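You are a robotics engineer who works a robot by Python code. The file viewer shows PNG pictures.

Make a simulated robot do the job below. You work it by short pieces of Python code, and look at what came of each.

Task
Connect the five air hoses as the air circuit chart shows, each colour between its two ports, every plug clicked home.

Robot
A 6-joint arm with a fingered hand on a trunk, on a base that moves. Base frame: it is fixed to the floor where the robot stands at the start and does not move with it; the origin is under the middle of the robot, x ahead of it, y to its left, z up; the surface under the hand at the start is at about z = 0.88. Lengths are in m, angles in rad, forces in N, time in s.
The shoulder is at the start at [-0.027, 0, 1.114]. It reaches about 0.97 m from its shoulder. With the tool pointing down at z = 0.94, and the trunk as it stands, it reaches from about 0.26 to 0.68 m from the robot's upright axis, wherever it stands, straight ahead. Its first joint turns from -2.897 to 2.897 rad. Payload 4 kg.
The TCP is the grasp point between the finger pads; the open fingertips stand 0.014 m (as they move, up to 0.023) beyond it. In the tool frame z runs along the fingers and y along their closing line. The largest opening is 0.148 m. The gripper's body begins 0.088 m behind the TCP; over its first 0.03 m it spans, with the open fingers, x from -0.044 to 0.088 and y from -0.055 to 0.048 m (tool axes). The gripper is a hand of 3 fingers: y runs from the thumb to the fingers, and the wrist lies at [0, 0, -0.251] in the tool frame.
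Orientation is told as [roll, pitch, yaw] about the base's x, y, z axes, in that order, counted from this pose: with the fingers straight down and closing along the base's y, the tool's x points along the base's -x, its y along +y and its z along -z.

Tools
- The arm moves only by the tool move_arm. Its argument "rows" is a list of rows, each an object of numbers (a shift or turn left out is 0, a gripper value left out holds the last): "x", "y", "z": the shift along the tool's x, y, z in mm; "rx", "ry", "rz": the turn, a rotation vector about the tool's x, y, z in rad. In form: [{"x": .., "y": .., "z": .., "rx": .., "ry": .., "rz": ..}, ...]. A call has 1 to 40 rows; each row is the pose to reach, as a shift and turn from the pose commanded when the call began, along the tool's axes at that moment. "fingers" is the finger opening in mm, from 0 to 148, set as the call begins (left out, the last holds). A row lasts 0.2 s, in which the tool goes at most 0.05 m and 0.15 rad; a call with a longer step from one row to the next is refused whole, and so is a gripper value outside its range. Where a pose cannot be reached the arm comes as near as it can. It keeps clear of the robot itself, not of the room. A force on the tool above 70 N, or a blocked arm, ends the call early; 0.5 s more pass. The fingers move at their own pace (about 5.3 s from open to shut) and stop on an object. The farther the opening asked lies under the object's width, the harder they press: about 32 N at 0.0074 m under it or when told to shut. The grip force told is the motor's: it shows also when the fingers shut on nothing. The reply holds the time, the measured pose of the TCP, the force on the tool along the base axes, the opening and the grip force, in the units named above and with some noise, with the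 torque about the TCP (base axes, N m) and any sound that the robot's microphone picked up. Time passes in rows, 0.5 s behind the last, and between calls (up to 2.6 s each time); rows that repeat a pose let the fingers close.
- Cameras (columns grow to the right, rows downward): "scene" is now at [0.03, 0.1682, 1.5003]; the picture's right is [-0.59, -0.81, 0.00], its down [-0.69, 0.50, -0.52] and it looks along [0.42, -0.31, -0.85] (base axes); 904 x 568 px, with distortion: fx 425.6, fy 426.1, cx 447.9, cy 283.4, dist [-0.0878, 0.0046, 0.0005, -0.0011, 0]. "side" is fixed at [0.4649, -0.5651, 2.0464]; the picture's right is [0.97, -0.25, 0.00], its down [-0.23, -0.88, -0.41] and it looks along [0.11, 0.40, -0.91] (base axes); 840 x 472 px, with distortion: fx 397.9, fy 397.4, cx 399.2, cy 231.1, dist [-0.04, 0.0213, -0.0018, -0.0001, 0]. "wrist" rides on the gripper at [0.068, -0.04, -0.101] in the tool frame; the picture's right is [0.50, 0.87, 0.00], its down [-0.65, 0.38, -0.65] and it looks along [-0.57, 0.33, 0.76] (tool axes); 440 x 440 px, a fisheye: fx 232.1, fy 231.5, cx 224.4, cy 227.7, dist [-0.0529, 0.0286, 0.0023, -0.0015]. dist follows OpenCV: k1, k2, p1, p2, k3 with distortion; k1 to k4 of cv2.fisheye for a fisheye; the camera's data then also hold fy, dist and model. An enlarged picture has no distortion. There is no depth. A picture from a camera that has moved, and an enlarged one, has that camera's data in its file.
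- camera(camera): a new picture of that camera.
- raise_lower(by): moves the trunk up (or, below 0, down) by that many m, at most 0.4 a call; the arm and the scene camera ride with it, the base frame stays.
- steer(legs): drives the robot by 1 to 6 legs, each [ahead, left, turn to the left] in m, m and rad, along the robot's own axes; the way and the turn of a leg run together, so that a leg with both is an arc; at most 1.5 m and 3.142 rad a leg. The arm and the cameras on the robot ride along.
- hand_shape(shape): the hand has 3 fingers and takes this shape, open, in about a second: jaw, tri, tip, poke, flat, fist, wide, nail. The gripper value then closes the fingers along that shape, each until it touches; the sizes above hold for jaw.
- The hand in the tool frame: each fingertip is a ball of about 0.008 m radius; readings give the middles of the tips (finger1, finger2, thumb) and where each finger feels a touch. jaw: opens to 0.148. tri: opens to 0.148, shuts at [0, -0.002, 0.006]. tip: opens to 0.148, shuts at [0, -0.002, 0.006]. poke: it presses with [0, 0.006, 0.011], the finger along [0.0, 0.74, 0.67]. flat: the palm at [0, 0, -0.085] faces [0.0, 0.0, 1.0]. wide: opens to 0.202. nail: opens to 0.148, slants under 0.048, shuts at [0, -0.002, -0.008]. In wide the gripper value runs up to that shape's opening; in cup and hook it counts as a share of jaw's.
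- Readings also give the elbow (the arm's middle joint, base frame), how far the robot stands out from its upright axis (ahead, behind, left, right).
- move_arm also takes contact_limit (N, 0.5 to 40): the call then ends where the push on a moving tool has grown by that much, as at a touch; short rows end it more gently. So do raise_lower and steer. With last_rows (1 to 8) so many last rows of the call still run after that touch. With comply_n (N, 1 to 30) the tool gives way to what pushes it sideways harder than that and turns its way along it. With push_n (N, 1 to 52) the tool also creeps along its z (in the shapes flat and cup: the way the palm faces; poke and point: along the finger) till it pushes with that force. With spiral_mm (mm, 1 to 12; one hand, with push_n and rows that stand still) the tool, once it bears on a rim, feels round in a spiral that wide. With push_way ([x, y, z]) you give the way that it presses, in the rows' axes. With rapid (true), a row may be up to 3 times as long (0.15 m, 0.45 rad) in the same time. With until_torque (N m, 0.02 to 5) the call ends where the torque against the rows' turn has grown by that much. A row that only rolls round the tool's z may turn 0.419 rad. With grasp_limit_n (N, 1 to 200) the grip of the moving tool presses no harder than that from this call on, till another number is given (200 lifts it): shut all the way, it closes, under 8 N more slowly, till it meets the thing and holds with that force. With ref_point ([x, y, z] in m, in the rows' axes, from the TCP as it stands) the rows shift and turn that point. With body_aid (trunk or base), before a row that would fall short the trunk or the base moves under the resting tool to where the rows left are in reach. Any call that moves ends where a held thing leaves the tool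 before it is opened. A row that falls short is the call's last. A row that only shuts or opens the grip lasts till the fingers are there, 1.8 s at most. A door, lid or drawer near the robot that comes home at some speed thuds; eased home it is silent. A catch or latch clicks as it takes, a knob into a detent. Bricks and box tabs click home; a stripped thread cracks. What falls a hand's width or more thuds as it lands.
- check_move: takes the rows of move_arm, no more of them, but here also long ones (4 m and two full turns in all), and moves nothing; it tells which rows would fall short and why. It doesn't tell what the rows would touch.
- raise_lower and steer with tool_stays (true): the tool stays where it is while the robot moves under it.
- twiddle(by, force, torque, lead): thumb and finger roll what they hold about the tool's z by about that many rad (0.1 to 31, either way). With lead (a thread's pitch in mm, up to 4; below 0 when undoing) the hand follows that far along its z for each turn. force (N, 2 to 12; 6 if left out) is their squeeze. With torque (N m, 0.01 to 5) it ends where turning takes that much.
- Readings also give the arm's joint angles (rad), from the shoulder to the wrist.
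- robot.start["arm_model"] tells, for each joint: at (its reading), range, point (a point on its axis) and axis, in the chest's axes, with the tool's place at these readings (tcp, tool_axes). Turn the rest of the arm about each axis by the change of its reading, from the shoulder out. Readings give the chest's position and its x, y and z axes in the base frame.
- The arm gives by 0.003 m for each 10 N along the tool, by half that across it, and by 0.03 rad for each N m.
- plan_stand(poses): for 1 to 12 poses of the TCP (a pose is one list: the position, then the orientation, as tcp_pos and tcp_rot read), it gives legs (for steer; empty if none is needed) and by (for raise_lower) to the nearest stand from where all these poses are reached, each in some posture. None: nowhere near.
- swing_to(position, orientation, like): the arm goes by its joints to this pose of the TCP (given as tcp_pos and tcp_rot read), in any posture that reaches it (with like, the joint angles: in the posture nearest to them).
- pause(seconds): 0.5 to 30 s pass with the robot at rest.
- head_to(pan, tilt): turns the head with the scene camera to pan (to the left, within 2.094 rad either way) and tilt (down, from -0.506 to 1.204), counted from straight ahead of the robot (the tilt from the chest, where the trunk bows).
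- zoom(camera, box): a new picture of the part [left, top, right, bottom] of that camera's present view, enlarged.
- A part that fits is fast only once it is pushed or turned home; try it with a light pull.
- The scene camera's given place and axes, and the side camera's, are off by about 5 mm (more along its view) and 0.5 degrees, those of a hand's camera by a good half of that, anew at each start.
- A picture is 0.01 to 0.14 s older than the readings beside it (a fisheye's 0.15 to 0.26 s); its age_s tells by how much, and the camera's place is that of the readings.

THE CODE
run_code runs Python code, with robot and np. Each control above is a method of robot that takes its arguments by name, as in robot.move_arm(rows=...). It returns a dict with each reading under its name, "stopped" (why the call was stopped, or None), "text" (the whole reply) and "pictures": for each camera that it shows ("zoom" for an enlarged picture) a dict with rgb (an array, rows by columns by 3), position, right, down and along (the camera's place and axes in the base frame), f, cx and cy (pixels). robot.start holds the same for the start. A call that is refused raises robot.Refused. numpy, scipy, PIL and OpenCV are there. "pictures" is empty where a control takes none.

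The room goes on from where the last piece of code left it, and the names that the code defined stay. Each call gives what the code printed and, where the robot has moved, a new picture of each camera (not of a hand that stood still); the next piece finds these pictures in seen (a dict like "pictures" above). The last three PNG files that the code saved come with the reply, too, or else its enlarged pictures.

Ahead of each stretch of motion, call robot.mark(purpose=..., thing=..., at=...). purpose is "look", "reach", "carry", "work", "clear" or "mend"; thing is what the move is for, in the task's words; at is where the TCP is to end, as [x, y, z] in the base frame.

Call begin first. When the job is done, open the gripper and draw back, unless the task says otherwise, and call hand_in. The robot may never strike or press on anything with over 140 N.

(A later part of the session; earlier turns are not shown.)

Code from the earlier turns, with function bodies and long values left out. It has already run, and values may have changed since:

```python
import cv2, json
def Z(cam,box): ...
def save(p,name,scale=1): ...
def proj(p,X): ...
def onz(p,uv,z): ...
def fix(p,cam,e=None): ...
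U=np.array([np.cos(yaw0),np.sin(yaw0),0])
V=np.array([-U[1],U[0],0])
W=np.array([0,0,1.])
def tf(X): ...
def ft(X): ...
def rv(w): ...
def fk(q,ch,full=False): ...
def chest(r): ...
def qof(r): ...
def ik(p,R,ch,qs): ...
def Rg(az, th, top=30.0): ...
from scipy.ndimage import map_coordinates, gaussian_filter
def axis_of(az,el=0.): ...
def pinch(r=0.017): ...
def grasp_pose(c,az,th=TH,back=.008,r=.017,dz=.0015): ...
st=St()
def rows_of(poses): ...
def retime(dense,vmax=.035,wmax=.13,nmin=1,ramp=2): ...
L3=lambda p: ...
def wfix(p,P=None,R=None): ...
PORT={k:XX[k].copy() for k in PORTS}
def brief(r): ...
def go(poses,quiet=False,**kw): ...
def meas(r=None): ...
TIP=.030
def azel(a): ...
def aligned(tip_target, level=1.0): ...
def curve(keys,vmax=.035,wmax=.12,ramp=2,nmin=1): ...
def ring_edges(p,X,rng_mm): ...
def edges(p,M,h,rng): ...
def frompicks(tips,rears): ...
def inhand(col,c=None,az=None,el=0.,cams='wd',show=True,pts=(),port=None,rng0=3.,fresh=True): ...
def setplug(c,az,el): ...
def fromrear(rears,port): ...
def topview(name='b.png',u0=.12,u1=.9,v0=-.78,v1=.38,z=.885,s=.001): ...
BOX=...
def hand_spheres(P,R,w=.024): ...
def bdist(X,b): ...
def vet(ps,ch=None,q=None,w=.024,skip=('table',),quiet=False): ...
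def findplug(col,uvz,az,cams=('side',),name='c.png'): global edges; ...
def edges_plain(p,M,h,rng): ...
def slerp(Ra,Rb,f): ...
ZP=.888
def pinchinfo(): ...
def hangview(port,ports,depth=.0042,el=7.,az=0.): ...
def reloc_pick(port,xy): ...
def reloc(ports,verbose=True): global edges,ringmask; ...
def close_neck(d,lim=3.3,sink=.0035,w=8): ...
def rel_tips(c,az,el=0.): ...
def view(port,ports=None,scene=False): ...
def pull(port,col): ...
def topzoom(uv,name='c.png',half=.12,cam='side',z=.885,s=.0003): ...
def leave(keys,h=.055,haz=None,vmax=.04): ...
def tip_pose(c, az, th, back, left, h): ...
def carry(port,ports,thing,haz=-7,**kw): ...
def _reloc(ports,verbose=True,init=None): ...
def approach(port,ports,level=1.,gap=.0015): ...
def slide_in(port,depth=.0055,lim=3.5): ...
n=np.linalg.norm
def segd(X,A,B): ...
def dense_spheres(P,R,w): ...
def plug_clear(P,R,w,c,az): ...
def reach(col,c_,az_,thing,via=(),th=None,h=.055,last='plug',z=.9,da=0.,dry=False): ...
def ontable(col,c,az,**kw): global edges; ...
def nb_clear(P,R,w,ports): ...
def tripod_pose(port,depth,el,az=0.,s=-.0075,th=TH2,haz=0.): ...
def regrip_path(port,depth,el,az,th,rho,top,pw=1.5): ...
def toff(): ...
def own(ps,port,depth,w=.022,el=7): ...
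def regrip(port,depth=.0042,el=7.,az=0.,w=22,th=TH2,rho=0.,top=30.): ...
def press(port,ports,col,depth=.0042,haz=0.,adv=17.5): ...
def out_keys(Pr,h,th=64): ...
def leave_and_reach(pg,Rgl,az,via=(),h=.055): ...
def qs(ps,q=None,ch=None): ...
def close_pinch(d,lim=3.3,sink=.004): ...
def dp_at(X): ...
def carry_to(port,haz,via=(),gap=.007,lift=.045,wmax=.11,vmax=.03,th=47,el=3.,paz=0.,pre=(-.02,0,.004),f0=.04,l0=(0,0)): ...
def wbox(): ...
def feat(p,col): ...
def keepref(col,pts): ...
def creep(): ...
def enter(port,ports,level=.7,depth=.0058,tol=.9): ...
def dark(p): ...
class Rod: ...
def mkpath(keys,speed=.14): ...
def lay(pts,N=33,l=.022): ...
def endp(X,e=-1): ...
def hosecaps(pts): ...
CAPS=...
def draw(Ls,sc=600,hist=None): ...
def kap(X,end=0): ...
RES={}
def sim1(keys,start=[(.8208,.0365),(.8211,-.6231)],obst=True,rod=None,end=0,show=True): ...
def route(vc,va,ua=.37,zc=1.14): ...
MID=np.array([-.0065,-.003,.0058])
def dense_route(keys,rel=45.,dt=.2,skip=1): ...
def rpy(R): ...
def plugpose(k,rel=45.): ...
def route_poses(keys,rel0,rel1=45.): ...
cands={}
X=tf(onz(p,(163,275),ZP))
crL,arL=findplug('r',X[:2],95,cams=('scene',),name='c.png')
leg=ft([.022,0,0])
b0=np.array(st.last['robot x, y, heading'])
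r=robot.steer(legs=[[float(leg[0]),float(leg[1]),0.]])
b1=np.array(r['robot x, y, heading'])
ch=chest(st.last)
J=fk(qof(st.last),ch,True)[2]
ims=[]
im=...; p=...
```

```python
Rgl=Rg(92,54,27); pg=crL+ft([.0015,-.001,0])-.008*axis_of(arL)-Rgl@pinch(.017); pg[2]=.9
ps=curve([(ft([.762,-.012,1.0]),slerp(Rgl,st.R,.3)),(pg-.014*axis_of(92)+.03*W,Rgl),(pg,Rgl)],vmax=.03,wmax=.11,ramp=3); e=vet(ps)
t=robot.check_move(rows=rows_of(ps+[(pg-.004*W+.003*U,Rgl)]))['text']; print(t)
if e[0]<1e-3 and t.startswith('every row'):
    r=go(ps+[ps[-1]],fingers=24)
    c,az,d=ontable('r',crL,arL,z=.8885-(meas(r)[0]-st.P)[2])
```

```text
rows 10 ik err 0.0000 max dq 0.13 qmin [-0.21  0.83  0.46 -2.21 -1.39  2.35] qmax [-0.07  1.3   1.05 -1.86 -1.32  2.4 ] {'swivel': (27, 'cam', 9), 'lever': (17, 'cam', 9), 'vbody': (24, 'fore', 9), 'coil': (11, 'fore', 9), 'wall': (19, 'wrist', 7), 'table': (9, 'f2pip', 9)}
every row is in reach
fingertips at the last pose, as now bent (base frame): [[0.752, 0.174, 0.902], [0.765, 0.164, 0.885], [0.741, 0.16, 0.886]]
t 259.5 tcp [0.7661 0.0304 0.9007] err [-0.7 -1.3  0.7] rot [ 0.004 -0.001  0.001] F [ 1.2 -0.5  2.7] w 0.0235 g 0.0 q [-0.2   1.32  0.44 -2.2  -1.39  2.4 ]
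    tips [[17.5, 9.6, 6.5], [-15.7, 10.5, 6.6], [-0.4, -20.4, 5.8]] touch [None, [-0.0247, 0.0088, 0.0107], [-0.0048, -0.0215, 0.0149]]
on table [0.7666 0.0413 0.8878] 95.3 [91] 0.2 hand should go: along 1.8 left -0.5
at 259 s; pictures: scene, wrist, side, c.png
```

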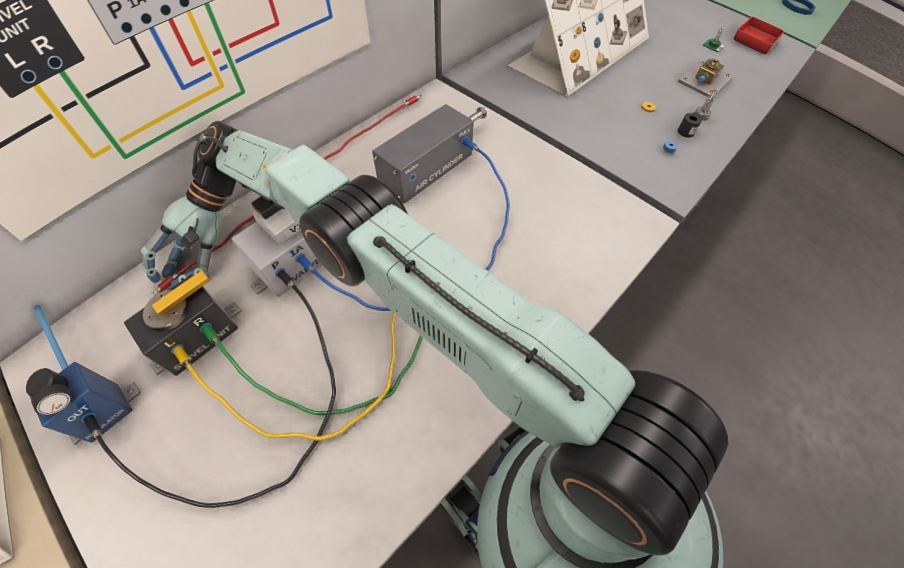

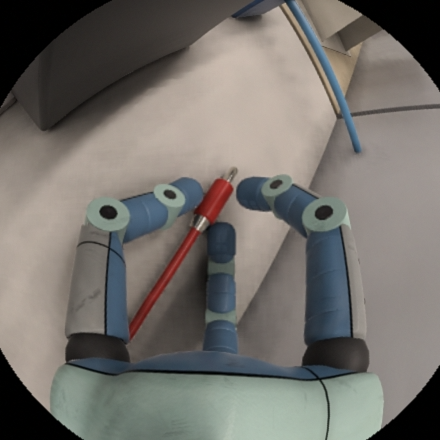

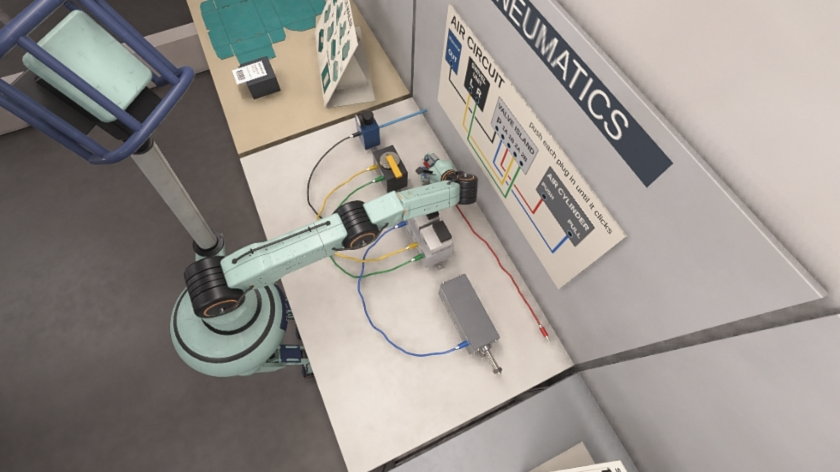

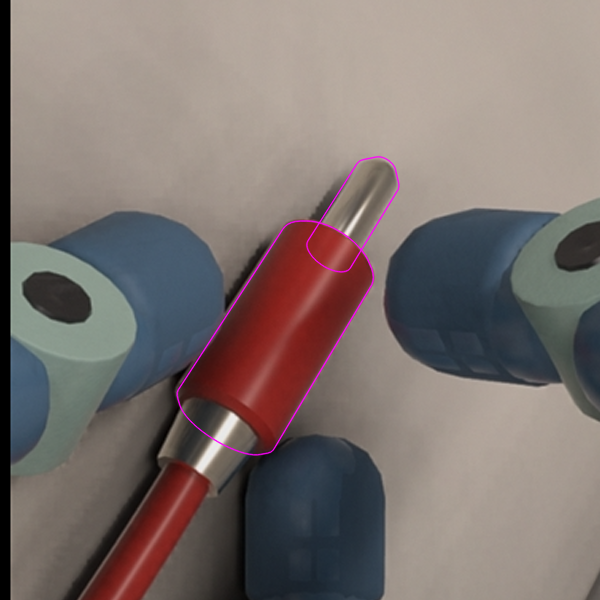

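```python
PSI=2.
def plugpose(k,rel=45.):
    Rp=rv(W*np.radians(k[3]))@rv(-V*np.radians(k[4])); R=Rp@Rg(-PSI,rel,27)
    return ft(k[:3])-.0085*axis_of(k[3],k[4])+.002*W-R@MID,R
s1=[(.7642,.0405),(.775,-.1),(.81,-.35),(.82,-.62)]
for nm,mid_ in {'d':[(.39,-.045,1.025,118,15),(.415,0.0,.987,85,10),(.503,-.072,.98,42,8),(.547,-.174,.963,11,4)]}.items():
    keys=[(.7655,.041,.888,94,0),(.757,.036,.95,93,12),(.715,-.025,1.08,92,28),(.60,-.12,1.145,103,31),(.465,-.135,1.10,119,22)]+mid_+[(.556,-.192,.9345,1,1)]
    ps=retime(route_poses(keys,54,48),.03,.11,1,3); print(nm); e=vet(ps,w=.012); print(qs(ps)[:,[2,4]].T.round(2)); cands[nm]=(keys,ps)
    RES[nm]=sim1(keys+[(.57,-.192,.935,0,0)],start=s1)
draw([RES['d'][1]])
```

```text
d
rows 44 ik err 0.0018 max dq 0.17 qmin [-0.2   0.19  0.46 -2.38 -1.94  1.04] qmax [ 0.13  1.3   2.57  0.07 -0.64  2.4 ] {'lever': (20, 'cam', 0), 'valve': (25, 'f1tip', 43), 'vbody': (26, 'fore', 0), 'coil': (13, 'fore', 0), 'wall': (20, 'wrist', 0), 'table': (15, 'f2pip', 0)}
[[ 0.46  0.52  0.6   0.69  0.77  0.85  0.91  0.98  1.05  1.1   1.14  1.17  1.2   1.26  1.33  1.39  1.46  1.55  1.66  1.77  1.86  1.95  2.02  2.07  2.14  2.21
   2.28  2.34  2.4   2.45  2.48  2.51  2.52  2.54  2.55  2.56  2.57  2.57  2.57  2.56  2.54  2.52  2.51  2.5 ]
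 [-1.39 -1.39 -1.4  -1.43 -1.45 -1.48 -1.52 -1.56 -1.59 -1.65 -1.71 -1.77 -1.84 -1.89 -1.92 -1.94 -1.94 -1.91 -1.84 -1.76 -1.67 -1.59 -1.51 -1.4  -1.3  -1.22
  -1.15 -1.08 -1.02 -0.98 -0.94 -0.91 -0.88 -0.85 -0.82 -0.8  -0.77 -0.74 -0.72 -0.69 -0.66 -0.65 -0.64 -0.64]]
   [0.76 0.04 0.93] 93 9 yaw -1 pitch -3
   [0.74 0.02 1.01] 92 21 yaw -2 pitch -4
   [ 0.72 -0.02  1.08] 92 28 yaw -2 pitch -5
   [ 0.67 -0.08  1.12] 96 30 yaw -2 pitch -6
   [ 0.6  -0.12  1.14] 103 31 yaw -6 pitch -5
   [ 0.51 -0.13  1.12] 115 26 yaw -9 pitch -1
   [ 0.45 -0.13  1.09] 119 20 yaw -3 pitch -5
   [ 0.39 -0.06  1.04] 118 16 yaw -2 pitch -3
   [ 0.39 -0.02  1.01] 110 13 yaw -3 pitch -1
   [ 0.41 -0.    0.99] 88 10 yaw -7 pitch -1
   [ 0.44 -0.01  0.98] 70 9 yaw -6 pitch -2
   [ 0.48 -0.05  0.98] 52 9 yaw -5 pitch -2
   [ 0.52 -0.1   0.98] 34 7 yaw -3 pitch -3
   [ 0.54 -0.16  0.97] 16 5 yaw 1 pitch -4
   [ 0.57 -0.19  0.94] 0 0 yaw -2 pitch -2
   [ 0.57 -0.19  0.94] 0 0 yaw -2 pitch -2
  ends [[0.793, -0.486, 0.887, -49.0], [0.785, -0.509, 0.887, -58.0], [0.783, -0.516, 0.887, -60.0], [0.787, -0.508, 0.886, -58.0], [0.782, -0.519, 0.887, -60.0], [0.782, -0.517, 0.887, -62.0]]
at 259 s; pictures: b.png
```

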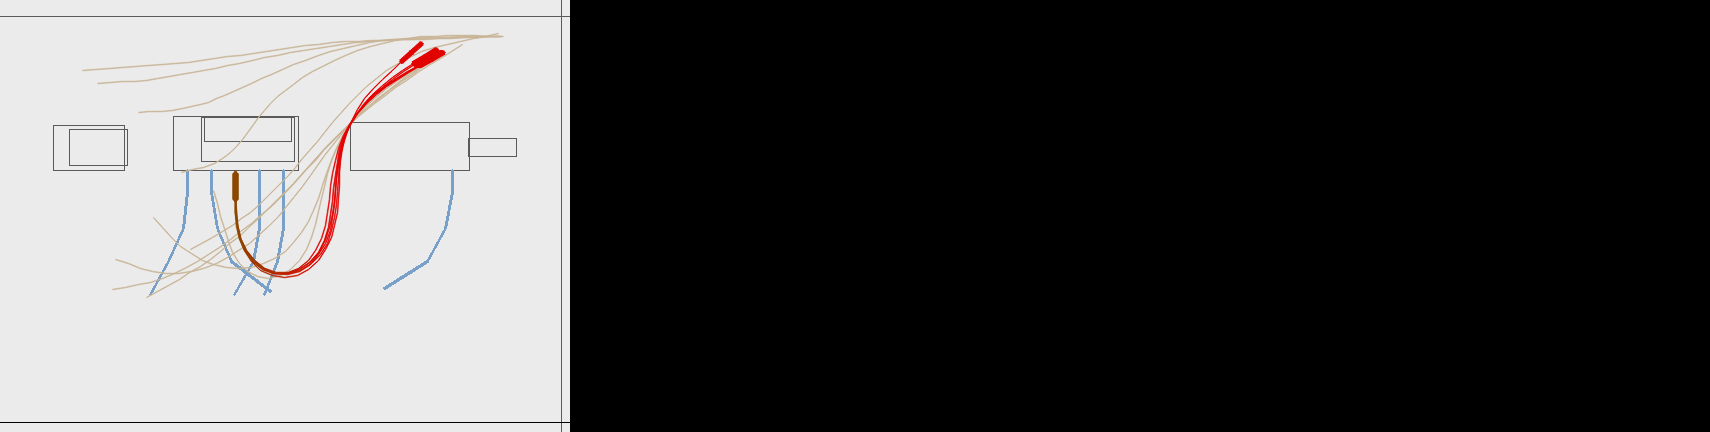

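```python
ch=chest(st.last)
for th,rho,top in [(70,25,20),(66,25,20),(63,25,20),(60,25,20),(66,-25,40),(63,-25,40),(63,0,30)]:
    st.rho,st.top=rho,top; P,R=tripod_pose('1B',.004,7,th=th); q,e=ik(P-.002*U,R,ch,np.array([0,.5,2.4,0,-1,1.2])); print(th,rho,q.round(2),round(e,4))
st.rho,st.top=0.,30.
for k in ['PUSH']:
    P,R=tripod_pose(k,.004,7,th=72); print(k,ik(P-.002*U,R,ch,np.array([0.5,.5,2.4,-1,-1,1.5])))
```

```text
70 25 [-0.04  0.63  2.55 -0.27 -1.42  1.63] 0.0
66 25 [-0.02  0.57  2.54 -0.33 -1.3   1.65] 0.0
63 25 [-0.    0.53  2.53 -0.37 -1.21  1.68] 0.0
60 25 [ 0.01  0.49  2.52 -0.42 -1.11  1.71] 0.0
66 -25 [-0.33  0.58  2.54  0.34 -1.31  0.39] 0.0
63 -25 [-0.35  0.54  2.53  0.39 -1.22  0.37] 0.0
63 0 [-0.18  0.49  2.55  0.01 -1.14  1.02] 0.0
PUSH (array([ 0.5049,  0.6538,  2.3355, -0.6948, -1.2788,  1.121 ]), np.float64(2.6321797938181526e-12))
at 259 s; pictures: none, as the robot has not moved
```

```python
ok=close_pinch(d*.7,sink=.0027)
c,az,d=ontable('r',c,94,z=st.P[2]-.0105)
keys=[(.7655,.041,.888,94,0),(.757,.036,.95,93,12),(.715,-.025,1.08,92,28),(.60,-.12,1.145,103,31),(.465,-.135,1.10,119,22),(.39,-.045,1.025,118,15),(.418,0.0,.987,85,10),(.512,-.072,.98,43,7),(.552,-.174,.963,11,3),(.556,-.192,.9345,1,1)]
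ps=retime(route_poses(keys,54,48),.031,.115,1,3); e=vet(ps,w=.012); print(qs(ps)[:,2].max())
if ok and abs(az-92)<6 and e[0]<1e-3:
    robot.mark(purpose='carry',thing='red hose plug to port 1B',at=L3(ps[-1][0]))
    k=max(0,len(ps)-38); r=go(ps[:k]) if k else st.last
    if not r['stopped'] and r['touch'] and r['touch'][1] and r['touch'][2]:
        r=go(ps[k:]+[ps[-1]]*2)
        a=axis_of(1,1); st.at=st.R.T@a; st.ct=MID+st.R.T@(.0085*a-.002*W); st.dP=meas(r)[0]-st.P+ft([0,.001,0])
        if not r['stopped']: view('1B',['1B'])
```

```text
t 260.5 tcp [0.7667 0.0321 0.8979] err [-0.4 -0.8  0.6] rot [ 0.001 -0.001  0.002] F [-0.1 -1.   3.4] w 0.0153 g 3.2 q [-0.2   1.33  0.41 -2.2  -1.39  2.41]
    tips [[9.5, 4.4, 4.0], [-12.6, 8.9, 4.3], [-0.1, -14.0, 5.1]] touch [None, [-0.0098, 0.0025, 0.0056], [-0.0041, -0.0123, 0.0101]]
pinch dist 26.1 ok True
on table [0.767  0.043  0.8868] 93.0 [40] 0.13 hand should go: along 2.2 left -0.4
rows 43 ik err 0.0000 max dq 0.18 qmin [-0.2   0.19  0.45 -2.38 -1.94  1.04] qmax [ 0.13  1.31  2.53  0.07 -0.62  2.4 ] {'lever': (19, 'cam', 0), 'valve': (25, 'f1tip', 42), 'vbody': (24, 'fore', 0), 'coil': (11, 'fore', 0), 'wall': (20, 'wrist', 0), 'table': (13, 'f2pip', 0)}
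2.5326592630867784
t 262.0 tcp [0.7489 0.0139 1.0004] err [ 0.2 -0.4 -0. ] rot [-0.003 -0.002  0.004] F [ 0.8 -0.3 -0.7] w 0.0137 g 3.0 q [-0.13  1.09  0.77 -1.96 -1.46  2.26]
    tips [[9.5, 4.4, 4.0], [-12.6, 7.1, 5.7], [0.3, -15.1, 7.4]] touch [None, [-0.0104, 0.0021, 0.0062], [-0.0038, -0.0092, 0.0078]]
t 270.0 tcp [ 0.5489 -0.1943  0.9443] err [ 1.1 -2.5 -1.3] rot [-0.002 -0.003  0.004] F [-0.7  0.3  0. ] w 0.0145 g 3.2 q [-0.18  0.29  2.5   0.05 -0.65  1.05]
    tips [[9.5, 4.9, 2.7], [-11.2, 8.8, 4.9], [0.3, -15.1, 7.4]] touch [None, [-0.0095, 0.0024, 0.006], [-0.0031, -0.0098, 0.0069]]
    !! mean force: [0.68, -0.13, -0.16]
reloc [0.57 0.03 1.38] r 9.55 [113] good 113
model px: w tip [483. 240.] rear [196. 630.]  d tip [1322.  299.] rear [926. 475.]
predicted tip - port [-9.3  0.1  1.1] azel 1.0 1.0
at 271 s; pictures: scene, wrist, side, c.png, a.png
```

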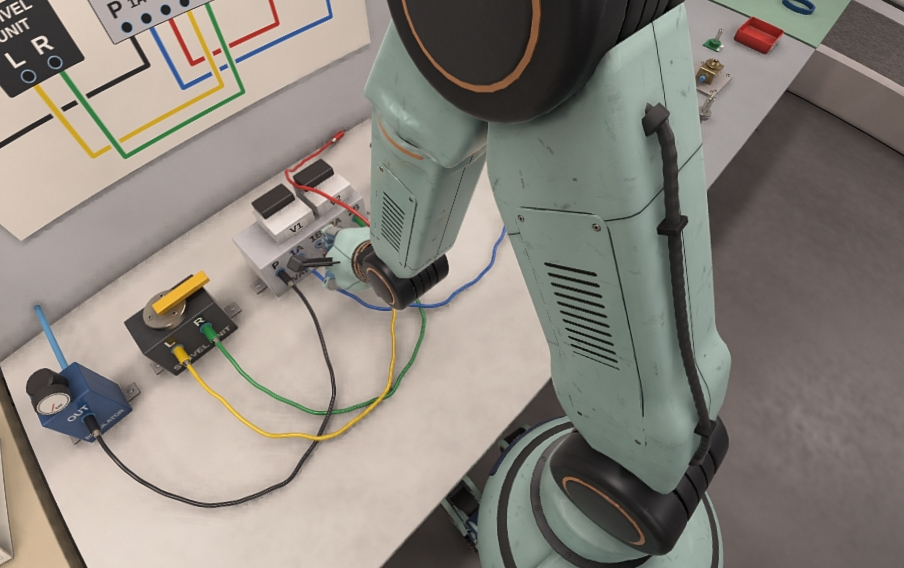

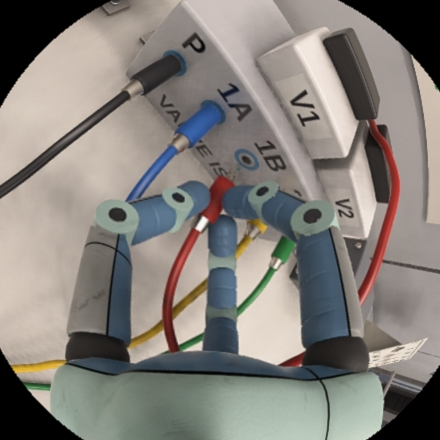

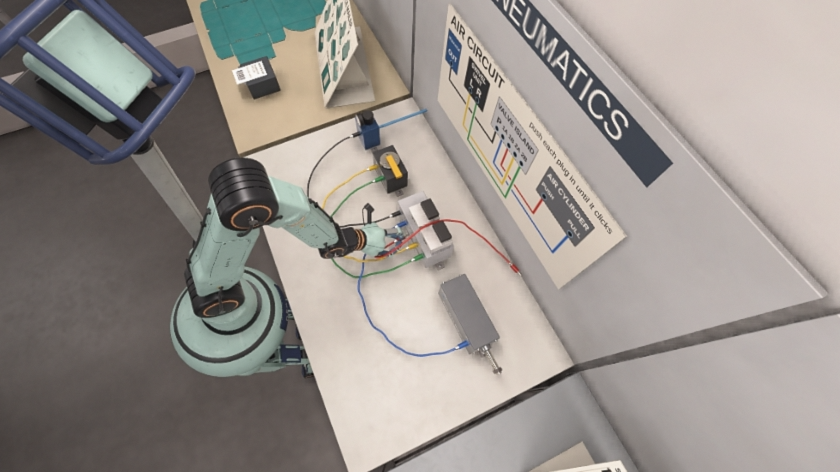

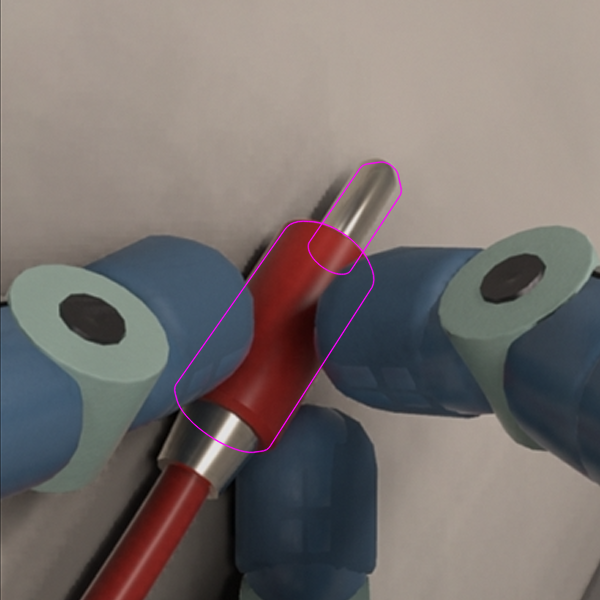

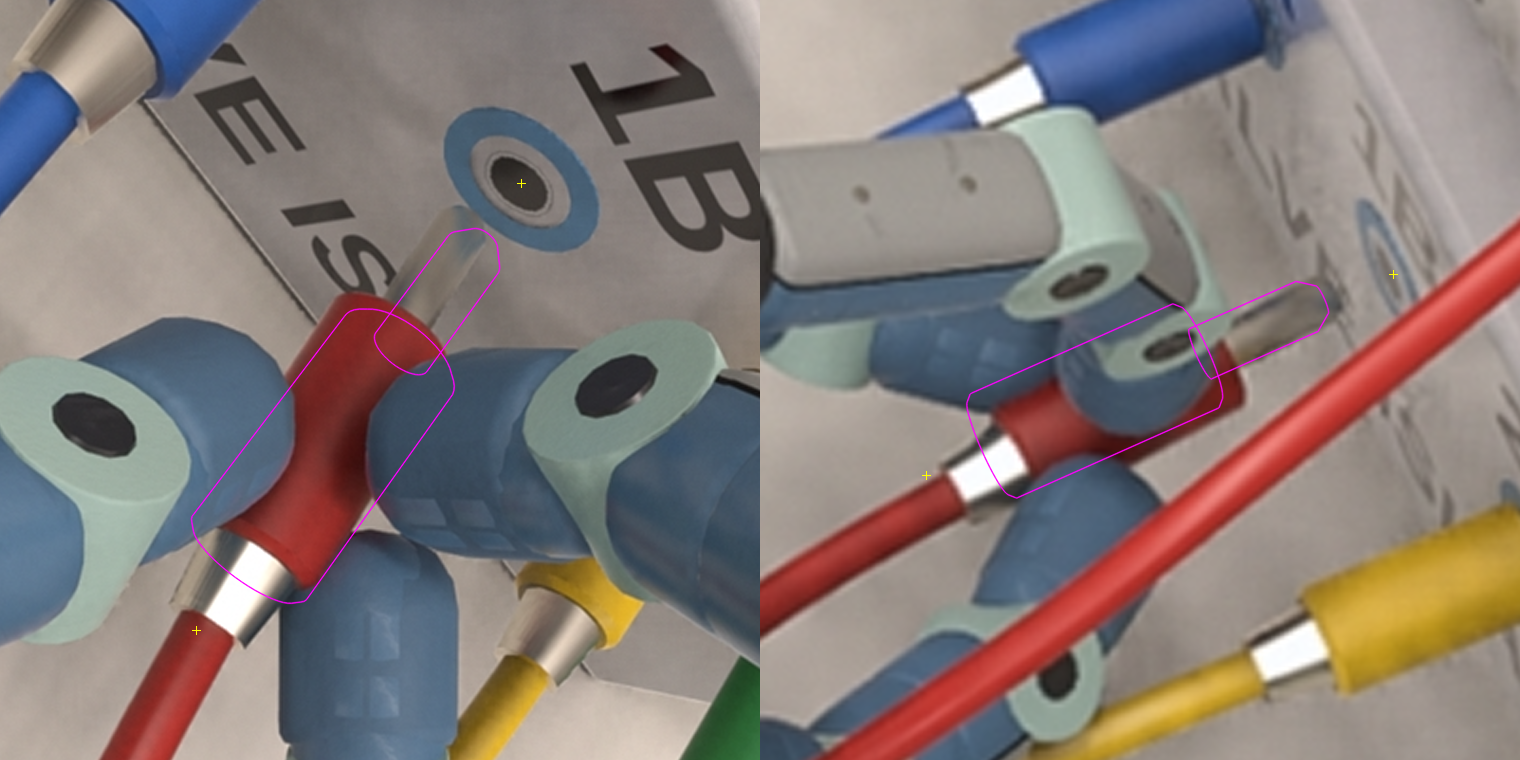

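```python
pd_=fix(Z('side',[340,180,540,300]),'side'); ps_=fix(Z('scene',[250,110,450,300]),'scene'); pw_=fix(wfix(robot.camera(camera='wrist')['pictures']['wrist'],st.P+st.dP),'wrist')
save(np.asarray(pd_['rgb']).astype(np.uint8),'a.png'); save(np.asarray(ps_['rgb']).astype(np.uint8),'b.png')
def redm(p):
    im=np.asarray(p['rgb']).astype(float); return ((im[...,0]-im[...,1])/(im.sum(-1)+30)>.2)&(im[...,1]-im[...,2]<25)
from scipy.ndimage import distance_transform_edt as edt
Dd=edt(redm(pd_)); Ds=edt(~redm(ps_))-edt(redm(ps_)); Dw=edt(~redm(pw_))-edt(redm(pw_))
for x in range(40,Dd.shape[1],30):
    col=Dd[:,x]; ys=[y for y in range(2,len(col)-2) if col[y]>2.5 and col[y]>=col[y-1] and col[y]>col[y+1]]
    for y in ys:
        zs=np.arange(.88,1.07,.001); X=np.array([onz(pd_,(x,y),z) for z in zs]); out=[]
        for p,D in ((ps_,Ds),(pw_,Dw)):
            s=map_coordinates(D,proj(p,X)[:,::-1].T,order=1,cval=99); j=s.argmin(); out.append(tf(X[j]).round(3) if s[j]<0 else None)
        print(x,y,out)
```

```text
190 300 [None, array([ 0.485, -0.218,  0.923])]
220 254 [array([ 0.506, -0.236,  1.033]), array([ 0.52 , -0.197,  0.933])]
220 287 [array([ 0.513, -0.211,  0.903]), array([ 0.512, -0.213,  0.91 ])]
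250 233 [array([ 0.531, -0.233,  1.04 ]), array([ 0.548, -0.193,  0.939])]
250 267 [array([ 0.525, -0.245,  1.01 ]), array([ 0.541, -0.208,  0.91 ])]
280 243 [array([ 0.55 , -0.241,  1.02 ]), array([ 0.57 , -0.201,  0.916])]
310 219 [array([ 0.577, -0.234,  1.023]), array([ 0.577, -0.234,  1.024])]
340 195 [array([ 0.604, -0.227,  1.026]), array([ 0.604, -0.228,  1.027])]
370 177 [array([ 0.632, -0.221,  1.021]), array([ 0.631, -0.222,  1.022])]
400 166 [array([ 0.659, -0.217,  1.009]), array([ 0.659, -0.217,  1.009])]
460 160 [array([ 0.708, -0.224,  0.99 ]), None]
490 163 [array([ 0.73 , -0.233,  0.982]), None]
520 177 [array([ 0.757, -0.241,  0.949]), array([ 0.743, -0.255,  0.988])]
550 201 [array([ 0.771, -0.266,  0.941]), array([ 0.753, -0.282,  0.99 ])]
580 222 [array([ 0.789, -0.287,  0.927]), array([ 0.763, -0.307,  0.994])]
610 248 [array([ 0.804, -0.313,  0.916]), array([ 0.772, -0.335,  0.996])]
640 278 [array([ 0.817, -0.341,  0.903]), array([ 0.781, -0.365,  0.995])]
670 304 [array([ 0.831, -0.368,  0.896]), array([ 0.791, -0.391,  0.994])]
700 341 [array([ 0.835, -0.405,  0.899]), array([ 0.798, -0.423,  0.988])]
730 47 [None, None]
760 92 [None, None]
790 123 [None, None]
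820 79 [None, None]
at 274 s; pictures: a.png, b.png
```

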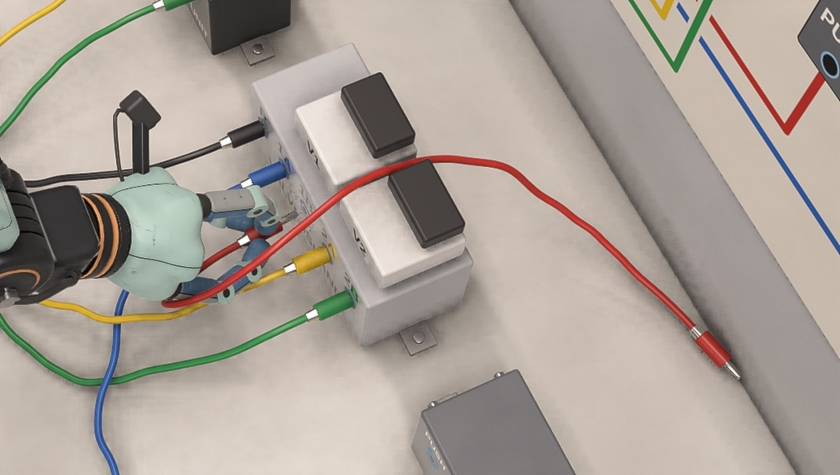

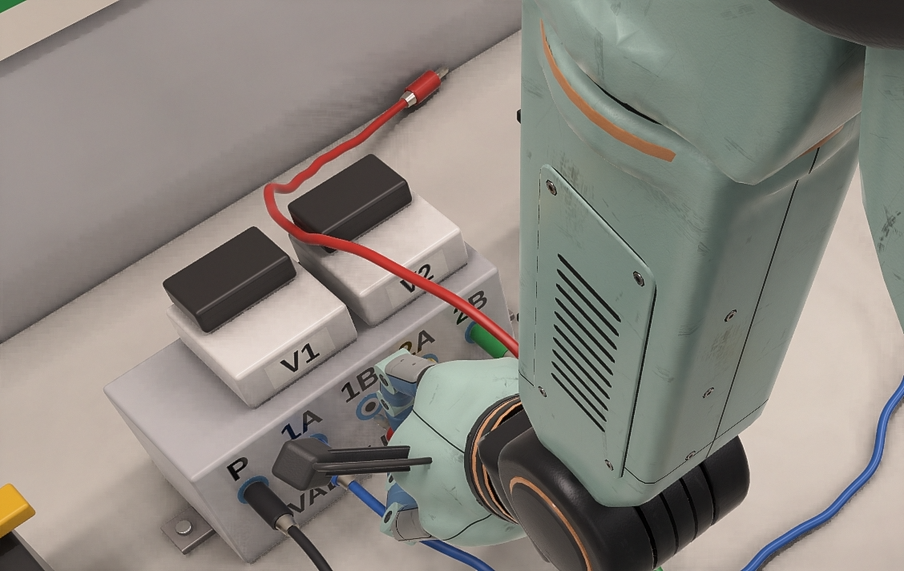

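```python
SB=np.array([BOX[k] for k in ['swivel','lever','valve','cyl','rod','wall']]+[[[0,-1,0],[1,-.735,2]],
  [[.612,-.208,.8],[.682,-.136,.998]],[[.612,-.288,.8],[.682,-.216,.998]],[[.648,-.202,.8],[.679,-.142,1.015]],[[.648,-.282,.8],[.679,-.222,1.015]]],float)
SB[[0,2,3],0,2]=.8; SB[-2:,1,2]+=.004   # make up for the model's rounded edges
from scipy.interpolate import CubicSpline
def lay3(pts,N=33,l=.022):
    P=np.array(pts,float); s_=np.r_[0,np.cumsum(np.linalg.norm(np.diff(P,axis=0),axis=1))]; f=CubicSpline(s_,P,bc_type='natural'); Y=f(np.linspace(0,s_[-1]+.03,3000))
    out=[Y[0]]
    for y in Y:
        if n(y-out[-1])>=l: out.append(out[-1]+(y-out[-1])*l/n(y-out[-1]))
    print('length',s_[-1],len(out)); return np.array(out[:N])
X0=lay3([(.579,-.192,.935),(.557,-.192,.935),(.535,-.193,.935),(.50,-.205,.928),(.478,-.228,.93),(.468,-.252,.955),(.49,-.253,.99),(.525,-.245,1.01),(.577,-.234,1.024),(.632,-.221,1.021),(.659,-.217,1.009),(.708,-.222,.99),(.754,-.246,.957),(.789,-.287,.927),(.815,-.341,.903),(.835,-.40,.889),(.842,-.421,.888)])
G=np.array([(0.12,.15,.3),(0.135,.15,.45),(0.15,.15,.6),(0.135,.3,.35),(0.13,.1,.8),(0.15,.25,.9)])
def sim2(keys,show=False,X=None,end=0,fixed=False):
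    rod=Rod([X0 if X is None else X]*len(G),*G.T); rod.caps=CAPS; rod.fixed=fixed; rod,L=sim1(keys,rod=rod,show=show,end=end); ky,kp=kap(L,end)
    print('   max k %.0f final yaw'%np.median(np.hypot(ky,kp),1)[2:].max(),ky[-1].round(0),'pitch',kp[-1].round(0),'zmax',L[-1,:,:,2].max(1).round(2)); print('   ',[endp(X)[[0,1,3]].tolist() for X in L[-1]]); return L
K0=(.557,-.192,.935,0,0); KE=[(.556,-.192,.9345,1,1),(.57,-.192,.935,0,0)]
routes={
'up':[K0,(.55,-.192,.98,5,3),(.55,-.22,1.15,20,15),(.55,-.23,1.03,10,5)]+KE,
'up right':[K0,(.55,-.192,.98,5,3),(.55,-.24,1.19,30,20),(.53,-.29,1.13,30,15),(.53,-.22,1.0,20,5)]+KE,
'up turn':[K0,(.55,-.19,.98,8,3),(.54,-.20,1.18,55,28),(.51,-.25,1.18,70,28),(.47,-.15,1.02,65,12),(.53,-.16,.975,25,5)]+KE,
'up turn2':[K0,(.55,-.19,.98,8,3),(.56,-.20,1.20,55,30),(.54,-.25,1.22,75,30),(.45,-.17,1.08,95,20),(.44,-.06,.995,80,10),(.515,-.095,.98,40,7),(.552,-.174,.963,11,3)]+KE,
'up turn3':[K0,(.55,-.19,.98,8,3),(.58,-.19,1.18,55,30),(.58,-.24,1.22,75,30),(.46,-.19,1.10,100,20),(.41,-.06,1.02,108,14),(.425,-.02,.987,82,10),(.512,-.08,.98,43,7),(.552,-.174,.963,11,3)]+KE,
'stay':[K0]+KE[1:]}
Ls=[]
for k,v in routes.items(): print(k); Ls.append(sim2(v))
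draw(Ls)
```

```text
length 0.7000078709394757 34
up
   max k 13 final yaw [ 2. -4.  3.  1.  3.  3.] pitch [-9. -3.  6. -8. -3.  7.] zmax [0.98 0.94 1.06 0.98 0.98 1.06]
    [[0.845, -0.391, -75.0], [0.83, -0.429, -23.0], [0.831, -0.387, -54.0], [0.845, -0.411, -76.0], [0.843, -0.387, -72.0], [0.83, -0.393, -56.0]]
up right
   max k 20 final yaw [-2.  2.  4.  2. -4. -6.] pitch [-1. -5. -2. -4. -1. -2.] zmax [0.98 0.98 0.98 0.98 0.98 0.98]
    [[0.845, -0.393, -75.0], [0.842, -0.414, -70.0], [0.84, -0.384, -63.0], [0.84, -0.407, -66.0], [0.845, -0.385, -76.0], [0.836, -0.39, -66.0]]
up turn
   max k 14 final yaw [-2.  1.  1.  1. -1.  2.] pitch [5. 6. 6. 7. 6. 8.] zmax [1.04 1.05 1.06 1.05 1.05 1.05]
    [[0.841, -0.394, -66.0], [0.837, -0.381, -55.0], [0.837, -0.372, -54.0], [0.839, -0.39, -59.0], [0.842, -0.385, -69.0], [0.839, -0.394, -61.0]]
up turn2
   max k 12 final yaw [-3.  1.  2.  2. -2.  1.] pitch [7. 6. 5. 7. 6. 8.] zmax [1.04 1.05 1.06 1.05 1.05 1.05]
    [[0.842, -0.413, -70.0], [0.839, -0.389, -59.0], [0.836, -0.372, -52.0], [0.838, -0.395, -57.0], [0.842, -0.385, -68.0], [0.839, -0.393, -59.0]]
up turn3
   max k 11 final yaw [-1.  2.  2.  2. -2.  2.] pitch [8. 6. 5. 7. 6. 8.] zmax [1.04 1.05 1.06 1.05 1.05 1.05]
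    [[0.842, -0.419, -69.0], [0.838, -0.389, -58.0], [0.836, -0.367, -52.0], [0.839, -0.398, -59.0], [0.842, -0.384, -68.0], [0.839, -0.393, -59.0]]
stay
   max k 7 final yaw [-1.  2.  3.  2.  1.  3.] pitch [4. 7. 7. 7. 6. 8.] zmax [1.05 1.05 1.06 1.05 1.05 1.06]
    [[0.839, -0.388, -61.0], [0.839, -0.392, -59.0], [0.831, -0.393, -56.0], [0.838, -0.395, -58.0], [0.837, -0.394, -60.0], [0.833, -0.398, -56.0]]
at 274 s; pictures: b.png
```

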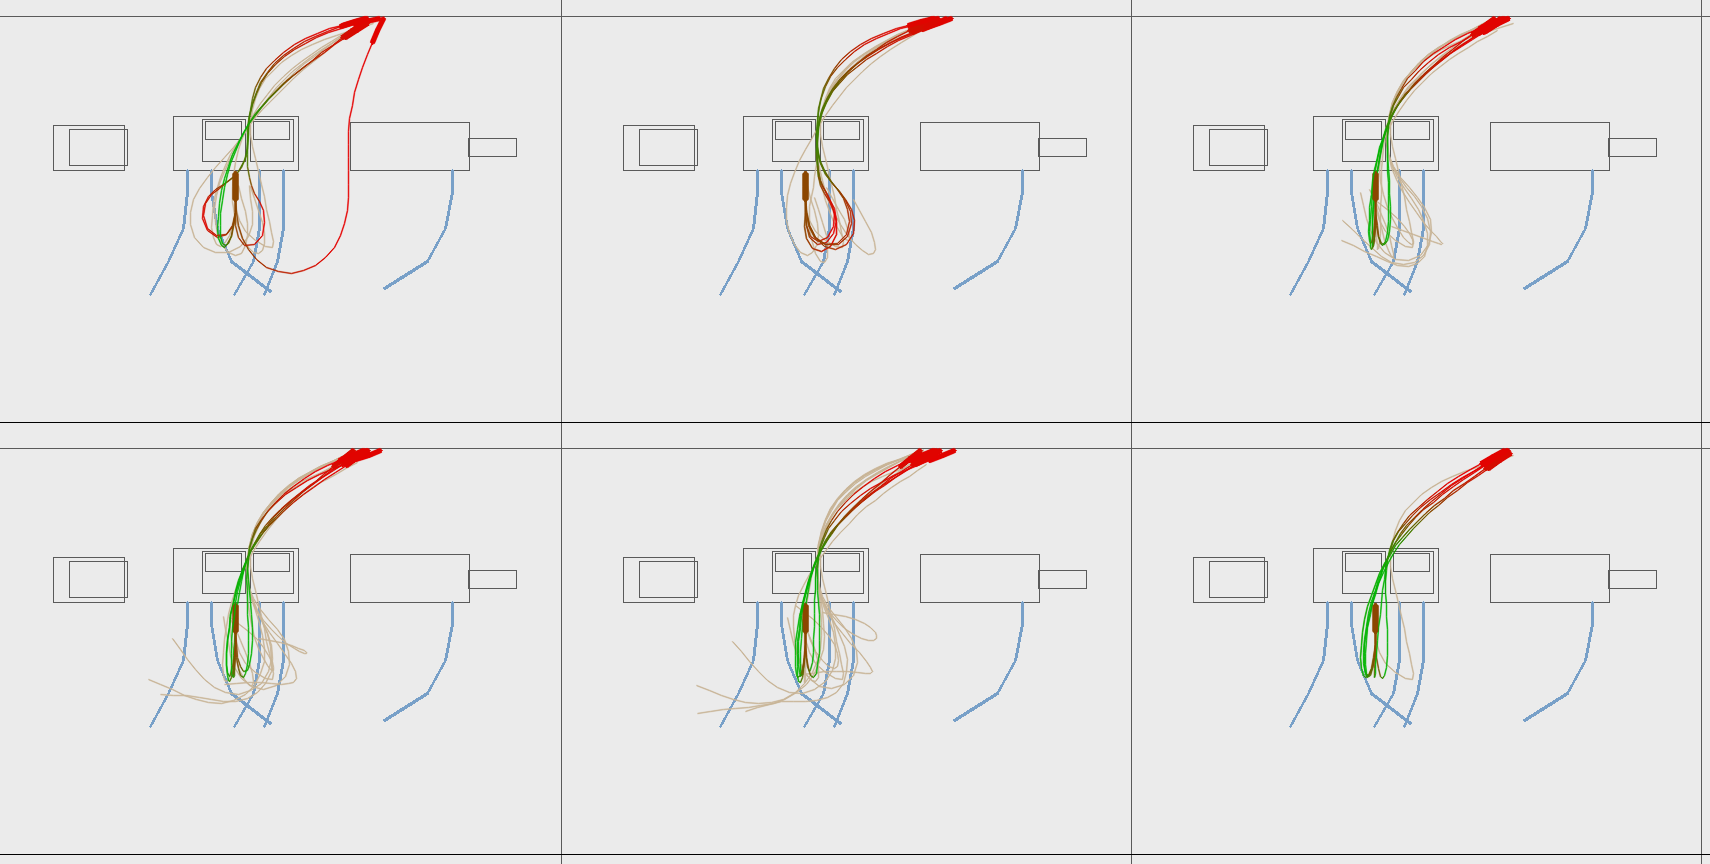

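```python
keepref('r',[(345,298),(265,548)])
g=frompicks(dict(w=(468,218),d=(1341,293)),dict(w=(211,620),d=(958,496))); setplug(*g)
print((tf(g[0]+TIP*axis_of(*g[1:])-PORT['1B'])*1e3).round(1))
P1,R1=aligned(PORT['1B']+.005*U); print(azel(R1[:,2]),nb_clear(P1,R1,.013,['1A','2A']))
print(enter('1B',['1B'],level=1.,depth=.0062))
```

```text
picks: len 52.3 [0.18 0.18] [0.04 0.04] azel [5.1 0.8] tip [ 0.5895 -0.1904  0.9328]
[-6.3  1.2 -2.5]
(np.float64(-6.170785590150652), np.float64(-41.78690833699854)) {'1A': (3.7, 'thdip'), '2A': (10.0, 'f2dip')}
creep mm front [-0.2  0. ] rear [0. 0.] tip [-0.3  0. ]
t 277.4 tcp [ 0.5526 -0.1913  0.9471] err [ 0.3 -1.9 -1.5] rot [-0.003 -0.003 -0.001] F [-0.  -0.2 -0.3] w 0.0144 g 3.2 q [-0.24  0.29  2.48  0.27 -0.62  0.97]
    tips [[9.5, 4.9, 2.7], [-11.2, 8.8, 4.9], [0.3, -15.1, 7.4]] touch [None, [-0.01, 0.0016, 0.006], [-0.0028, -0.0101, 0.0063]]
creep mm front [-0.2  0. ] rear [-0.2  0. ] tip [-0.2  0. ]
reloc [0.05 0.24 1.03] r 9.51 [82] good 82
t 279.4 tcp [ 0.5608 -0.1915  0.9478] err [-0.3 -1.8 -1.1] rot [-0.003 -0.003  0.003] F [-2.7  0.7  0.2] w 0.0144 g 3.1 q [-0.24  0.29  2.45  0.27 -0.6   0.96]
    tips [[9.5, 4.9, 2.7], [-11.2, 8.8, 4.9], [0.3, -15.1, 7.4]] touch [None, [-0.0101, 0.0017, 0.0059], [-0.0032, -0.0101, 0.0072]]
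reloc [-0.77  0.09  1.4 ] r 9.5 [57] good 57
model px: w tip [475. 230.] rear [212. 643.]  d tip [1323.  303.] rear [925. 470.]
predicted tip - port [ 5.4 -0.1  0.4] azel -0.0 -0.0
True
at 279 s; pictures: scene, wrist, side, a.png
```

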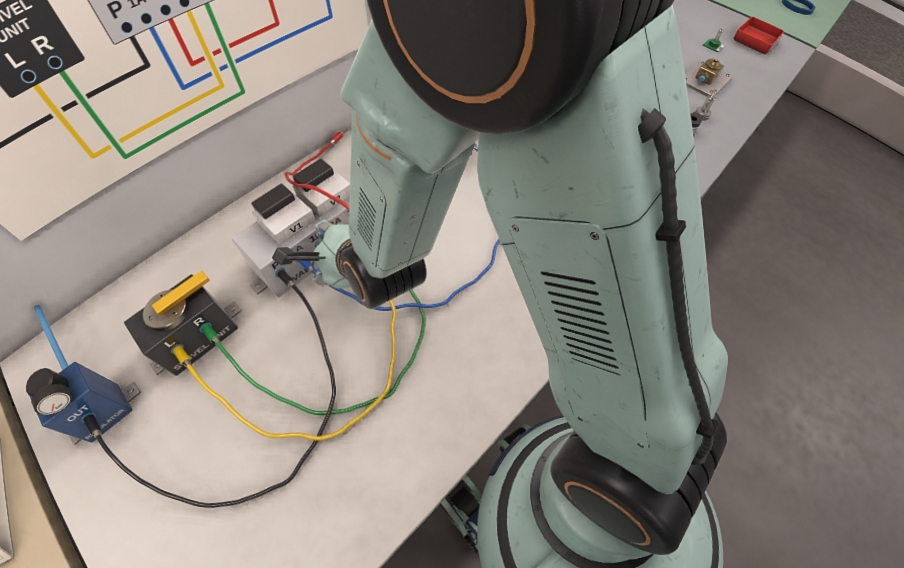

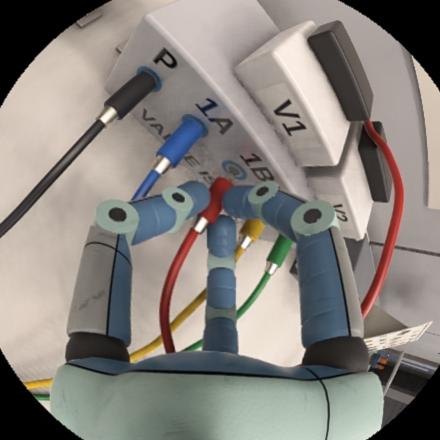

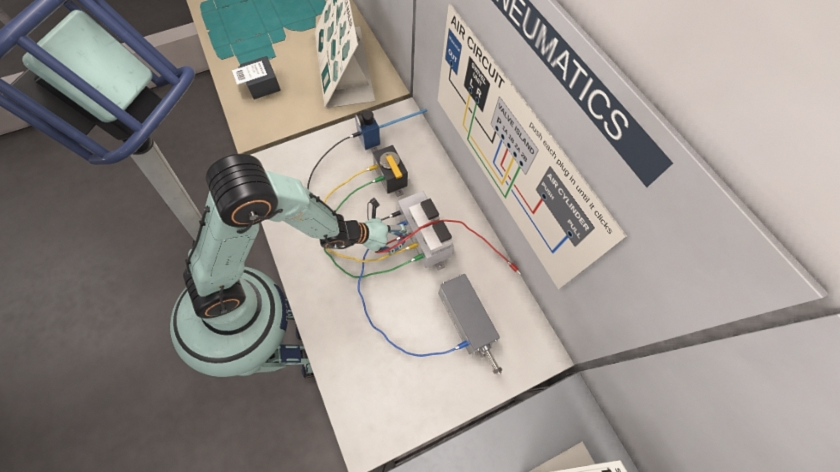

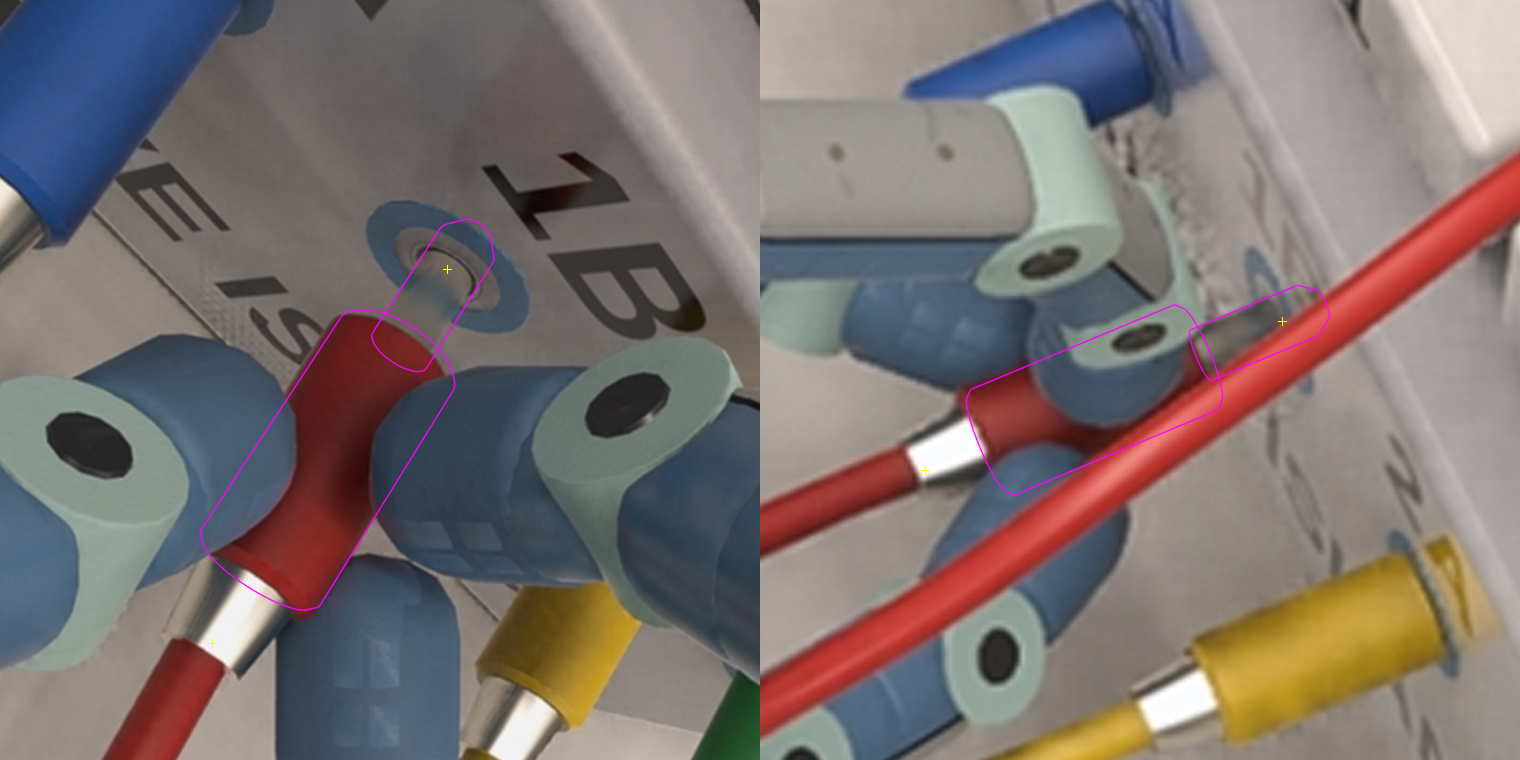

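```python
g=fromrear(dict(w=(201,650),d=(918,470)),'1B')
ps=regrip_path('1B',.0046,2,3,68,-22,38); print([nb_clear(p+st.dP,R,.021,['1A','2A']) for p,R in ps][-3:]); e=vet(ps,w=.021); print(own(ps,'1B',.0046,.021,2))
if e[0]<1e-3 and e[1]<.4:
    r=regrip('1B',.0046,el=2,az=3,th=68,rho=-22,top=38,w=21); hangview('1B',['1B'],.0046,2,3)
```

```text
rear-port [-47.5   0.3   0.1] [0.2 0.2] azel [-0.3 -0.1] depth 4.5
[{'1A': (-9.7, 'thpip+'), '2A': (1.4, 'f2dip')}, {'1A': (-8.2, 'thpip+'), '2A': (-0.1, 'f2dip')}, {'1A': (-4.2, 'thpip+'), '2A': (-1.1, 'f2dip')}]
rows 9 ik err 0.0000 max dq 0.13 qmin [-0.34  0.29  2.44  0.28 -1.35  0.49] qmax [-0.25  0.59  2.54  0.4  -0.59  0.95] {'valve': (9, 'f1tip', 0), 'vbody': (26, 'f1dip', 0), 'table': (15, 'thpip', 8)}
[-1.5, -1.3, -1.4, -1.2, -0.7, 0.1, 0.8, 1.3, 1.2]
t 282.1 tcp [ 0.5555 -0.1905  0.9356] err [-2.3  0.6  0.6] rot [-0.001 -0.     0.002] F [-2.3  1.1  2.7] w 0.0213 g 0.1 q [-0.29  0.59  2.55  0.27 -1.35  0.49]
    tips [[16.2, 9.4, 5.3], [-14.9, 7.9, 6.1], [-0.3, -18.3, 6.5]] touch None
reloc [-0.75  0.89  0.19] r 9.39 [58] good 58
model px: w tip [445. 263.] rear [253. 610.]  d tip [1319.  292.] rear [930. 483.]
predicted tip - port [4.6 0.2 0.2] azel 3.0 2.0
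at 283 s; pictures: scene, wrist, side, a.png
```

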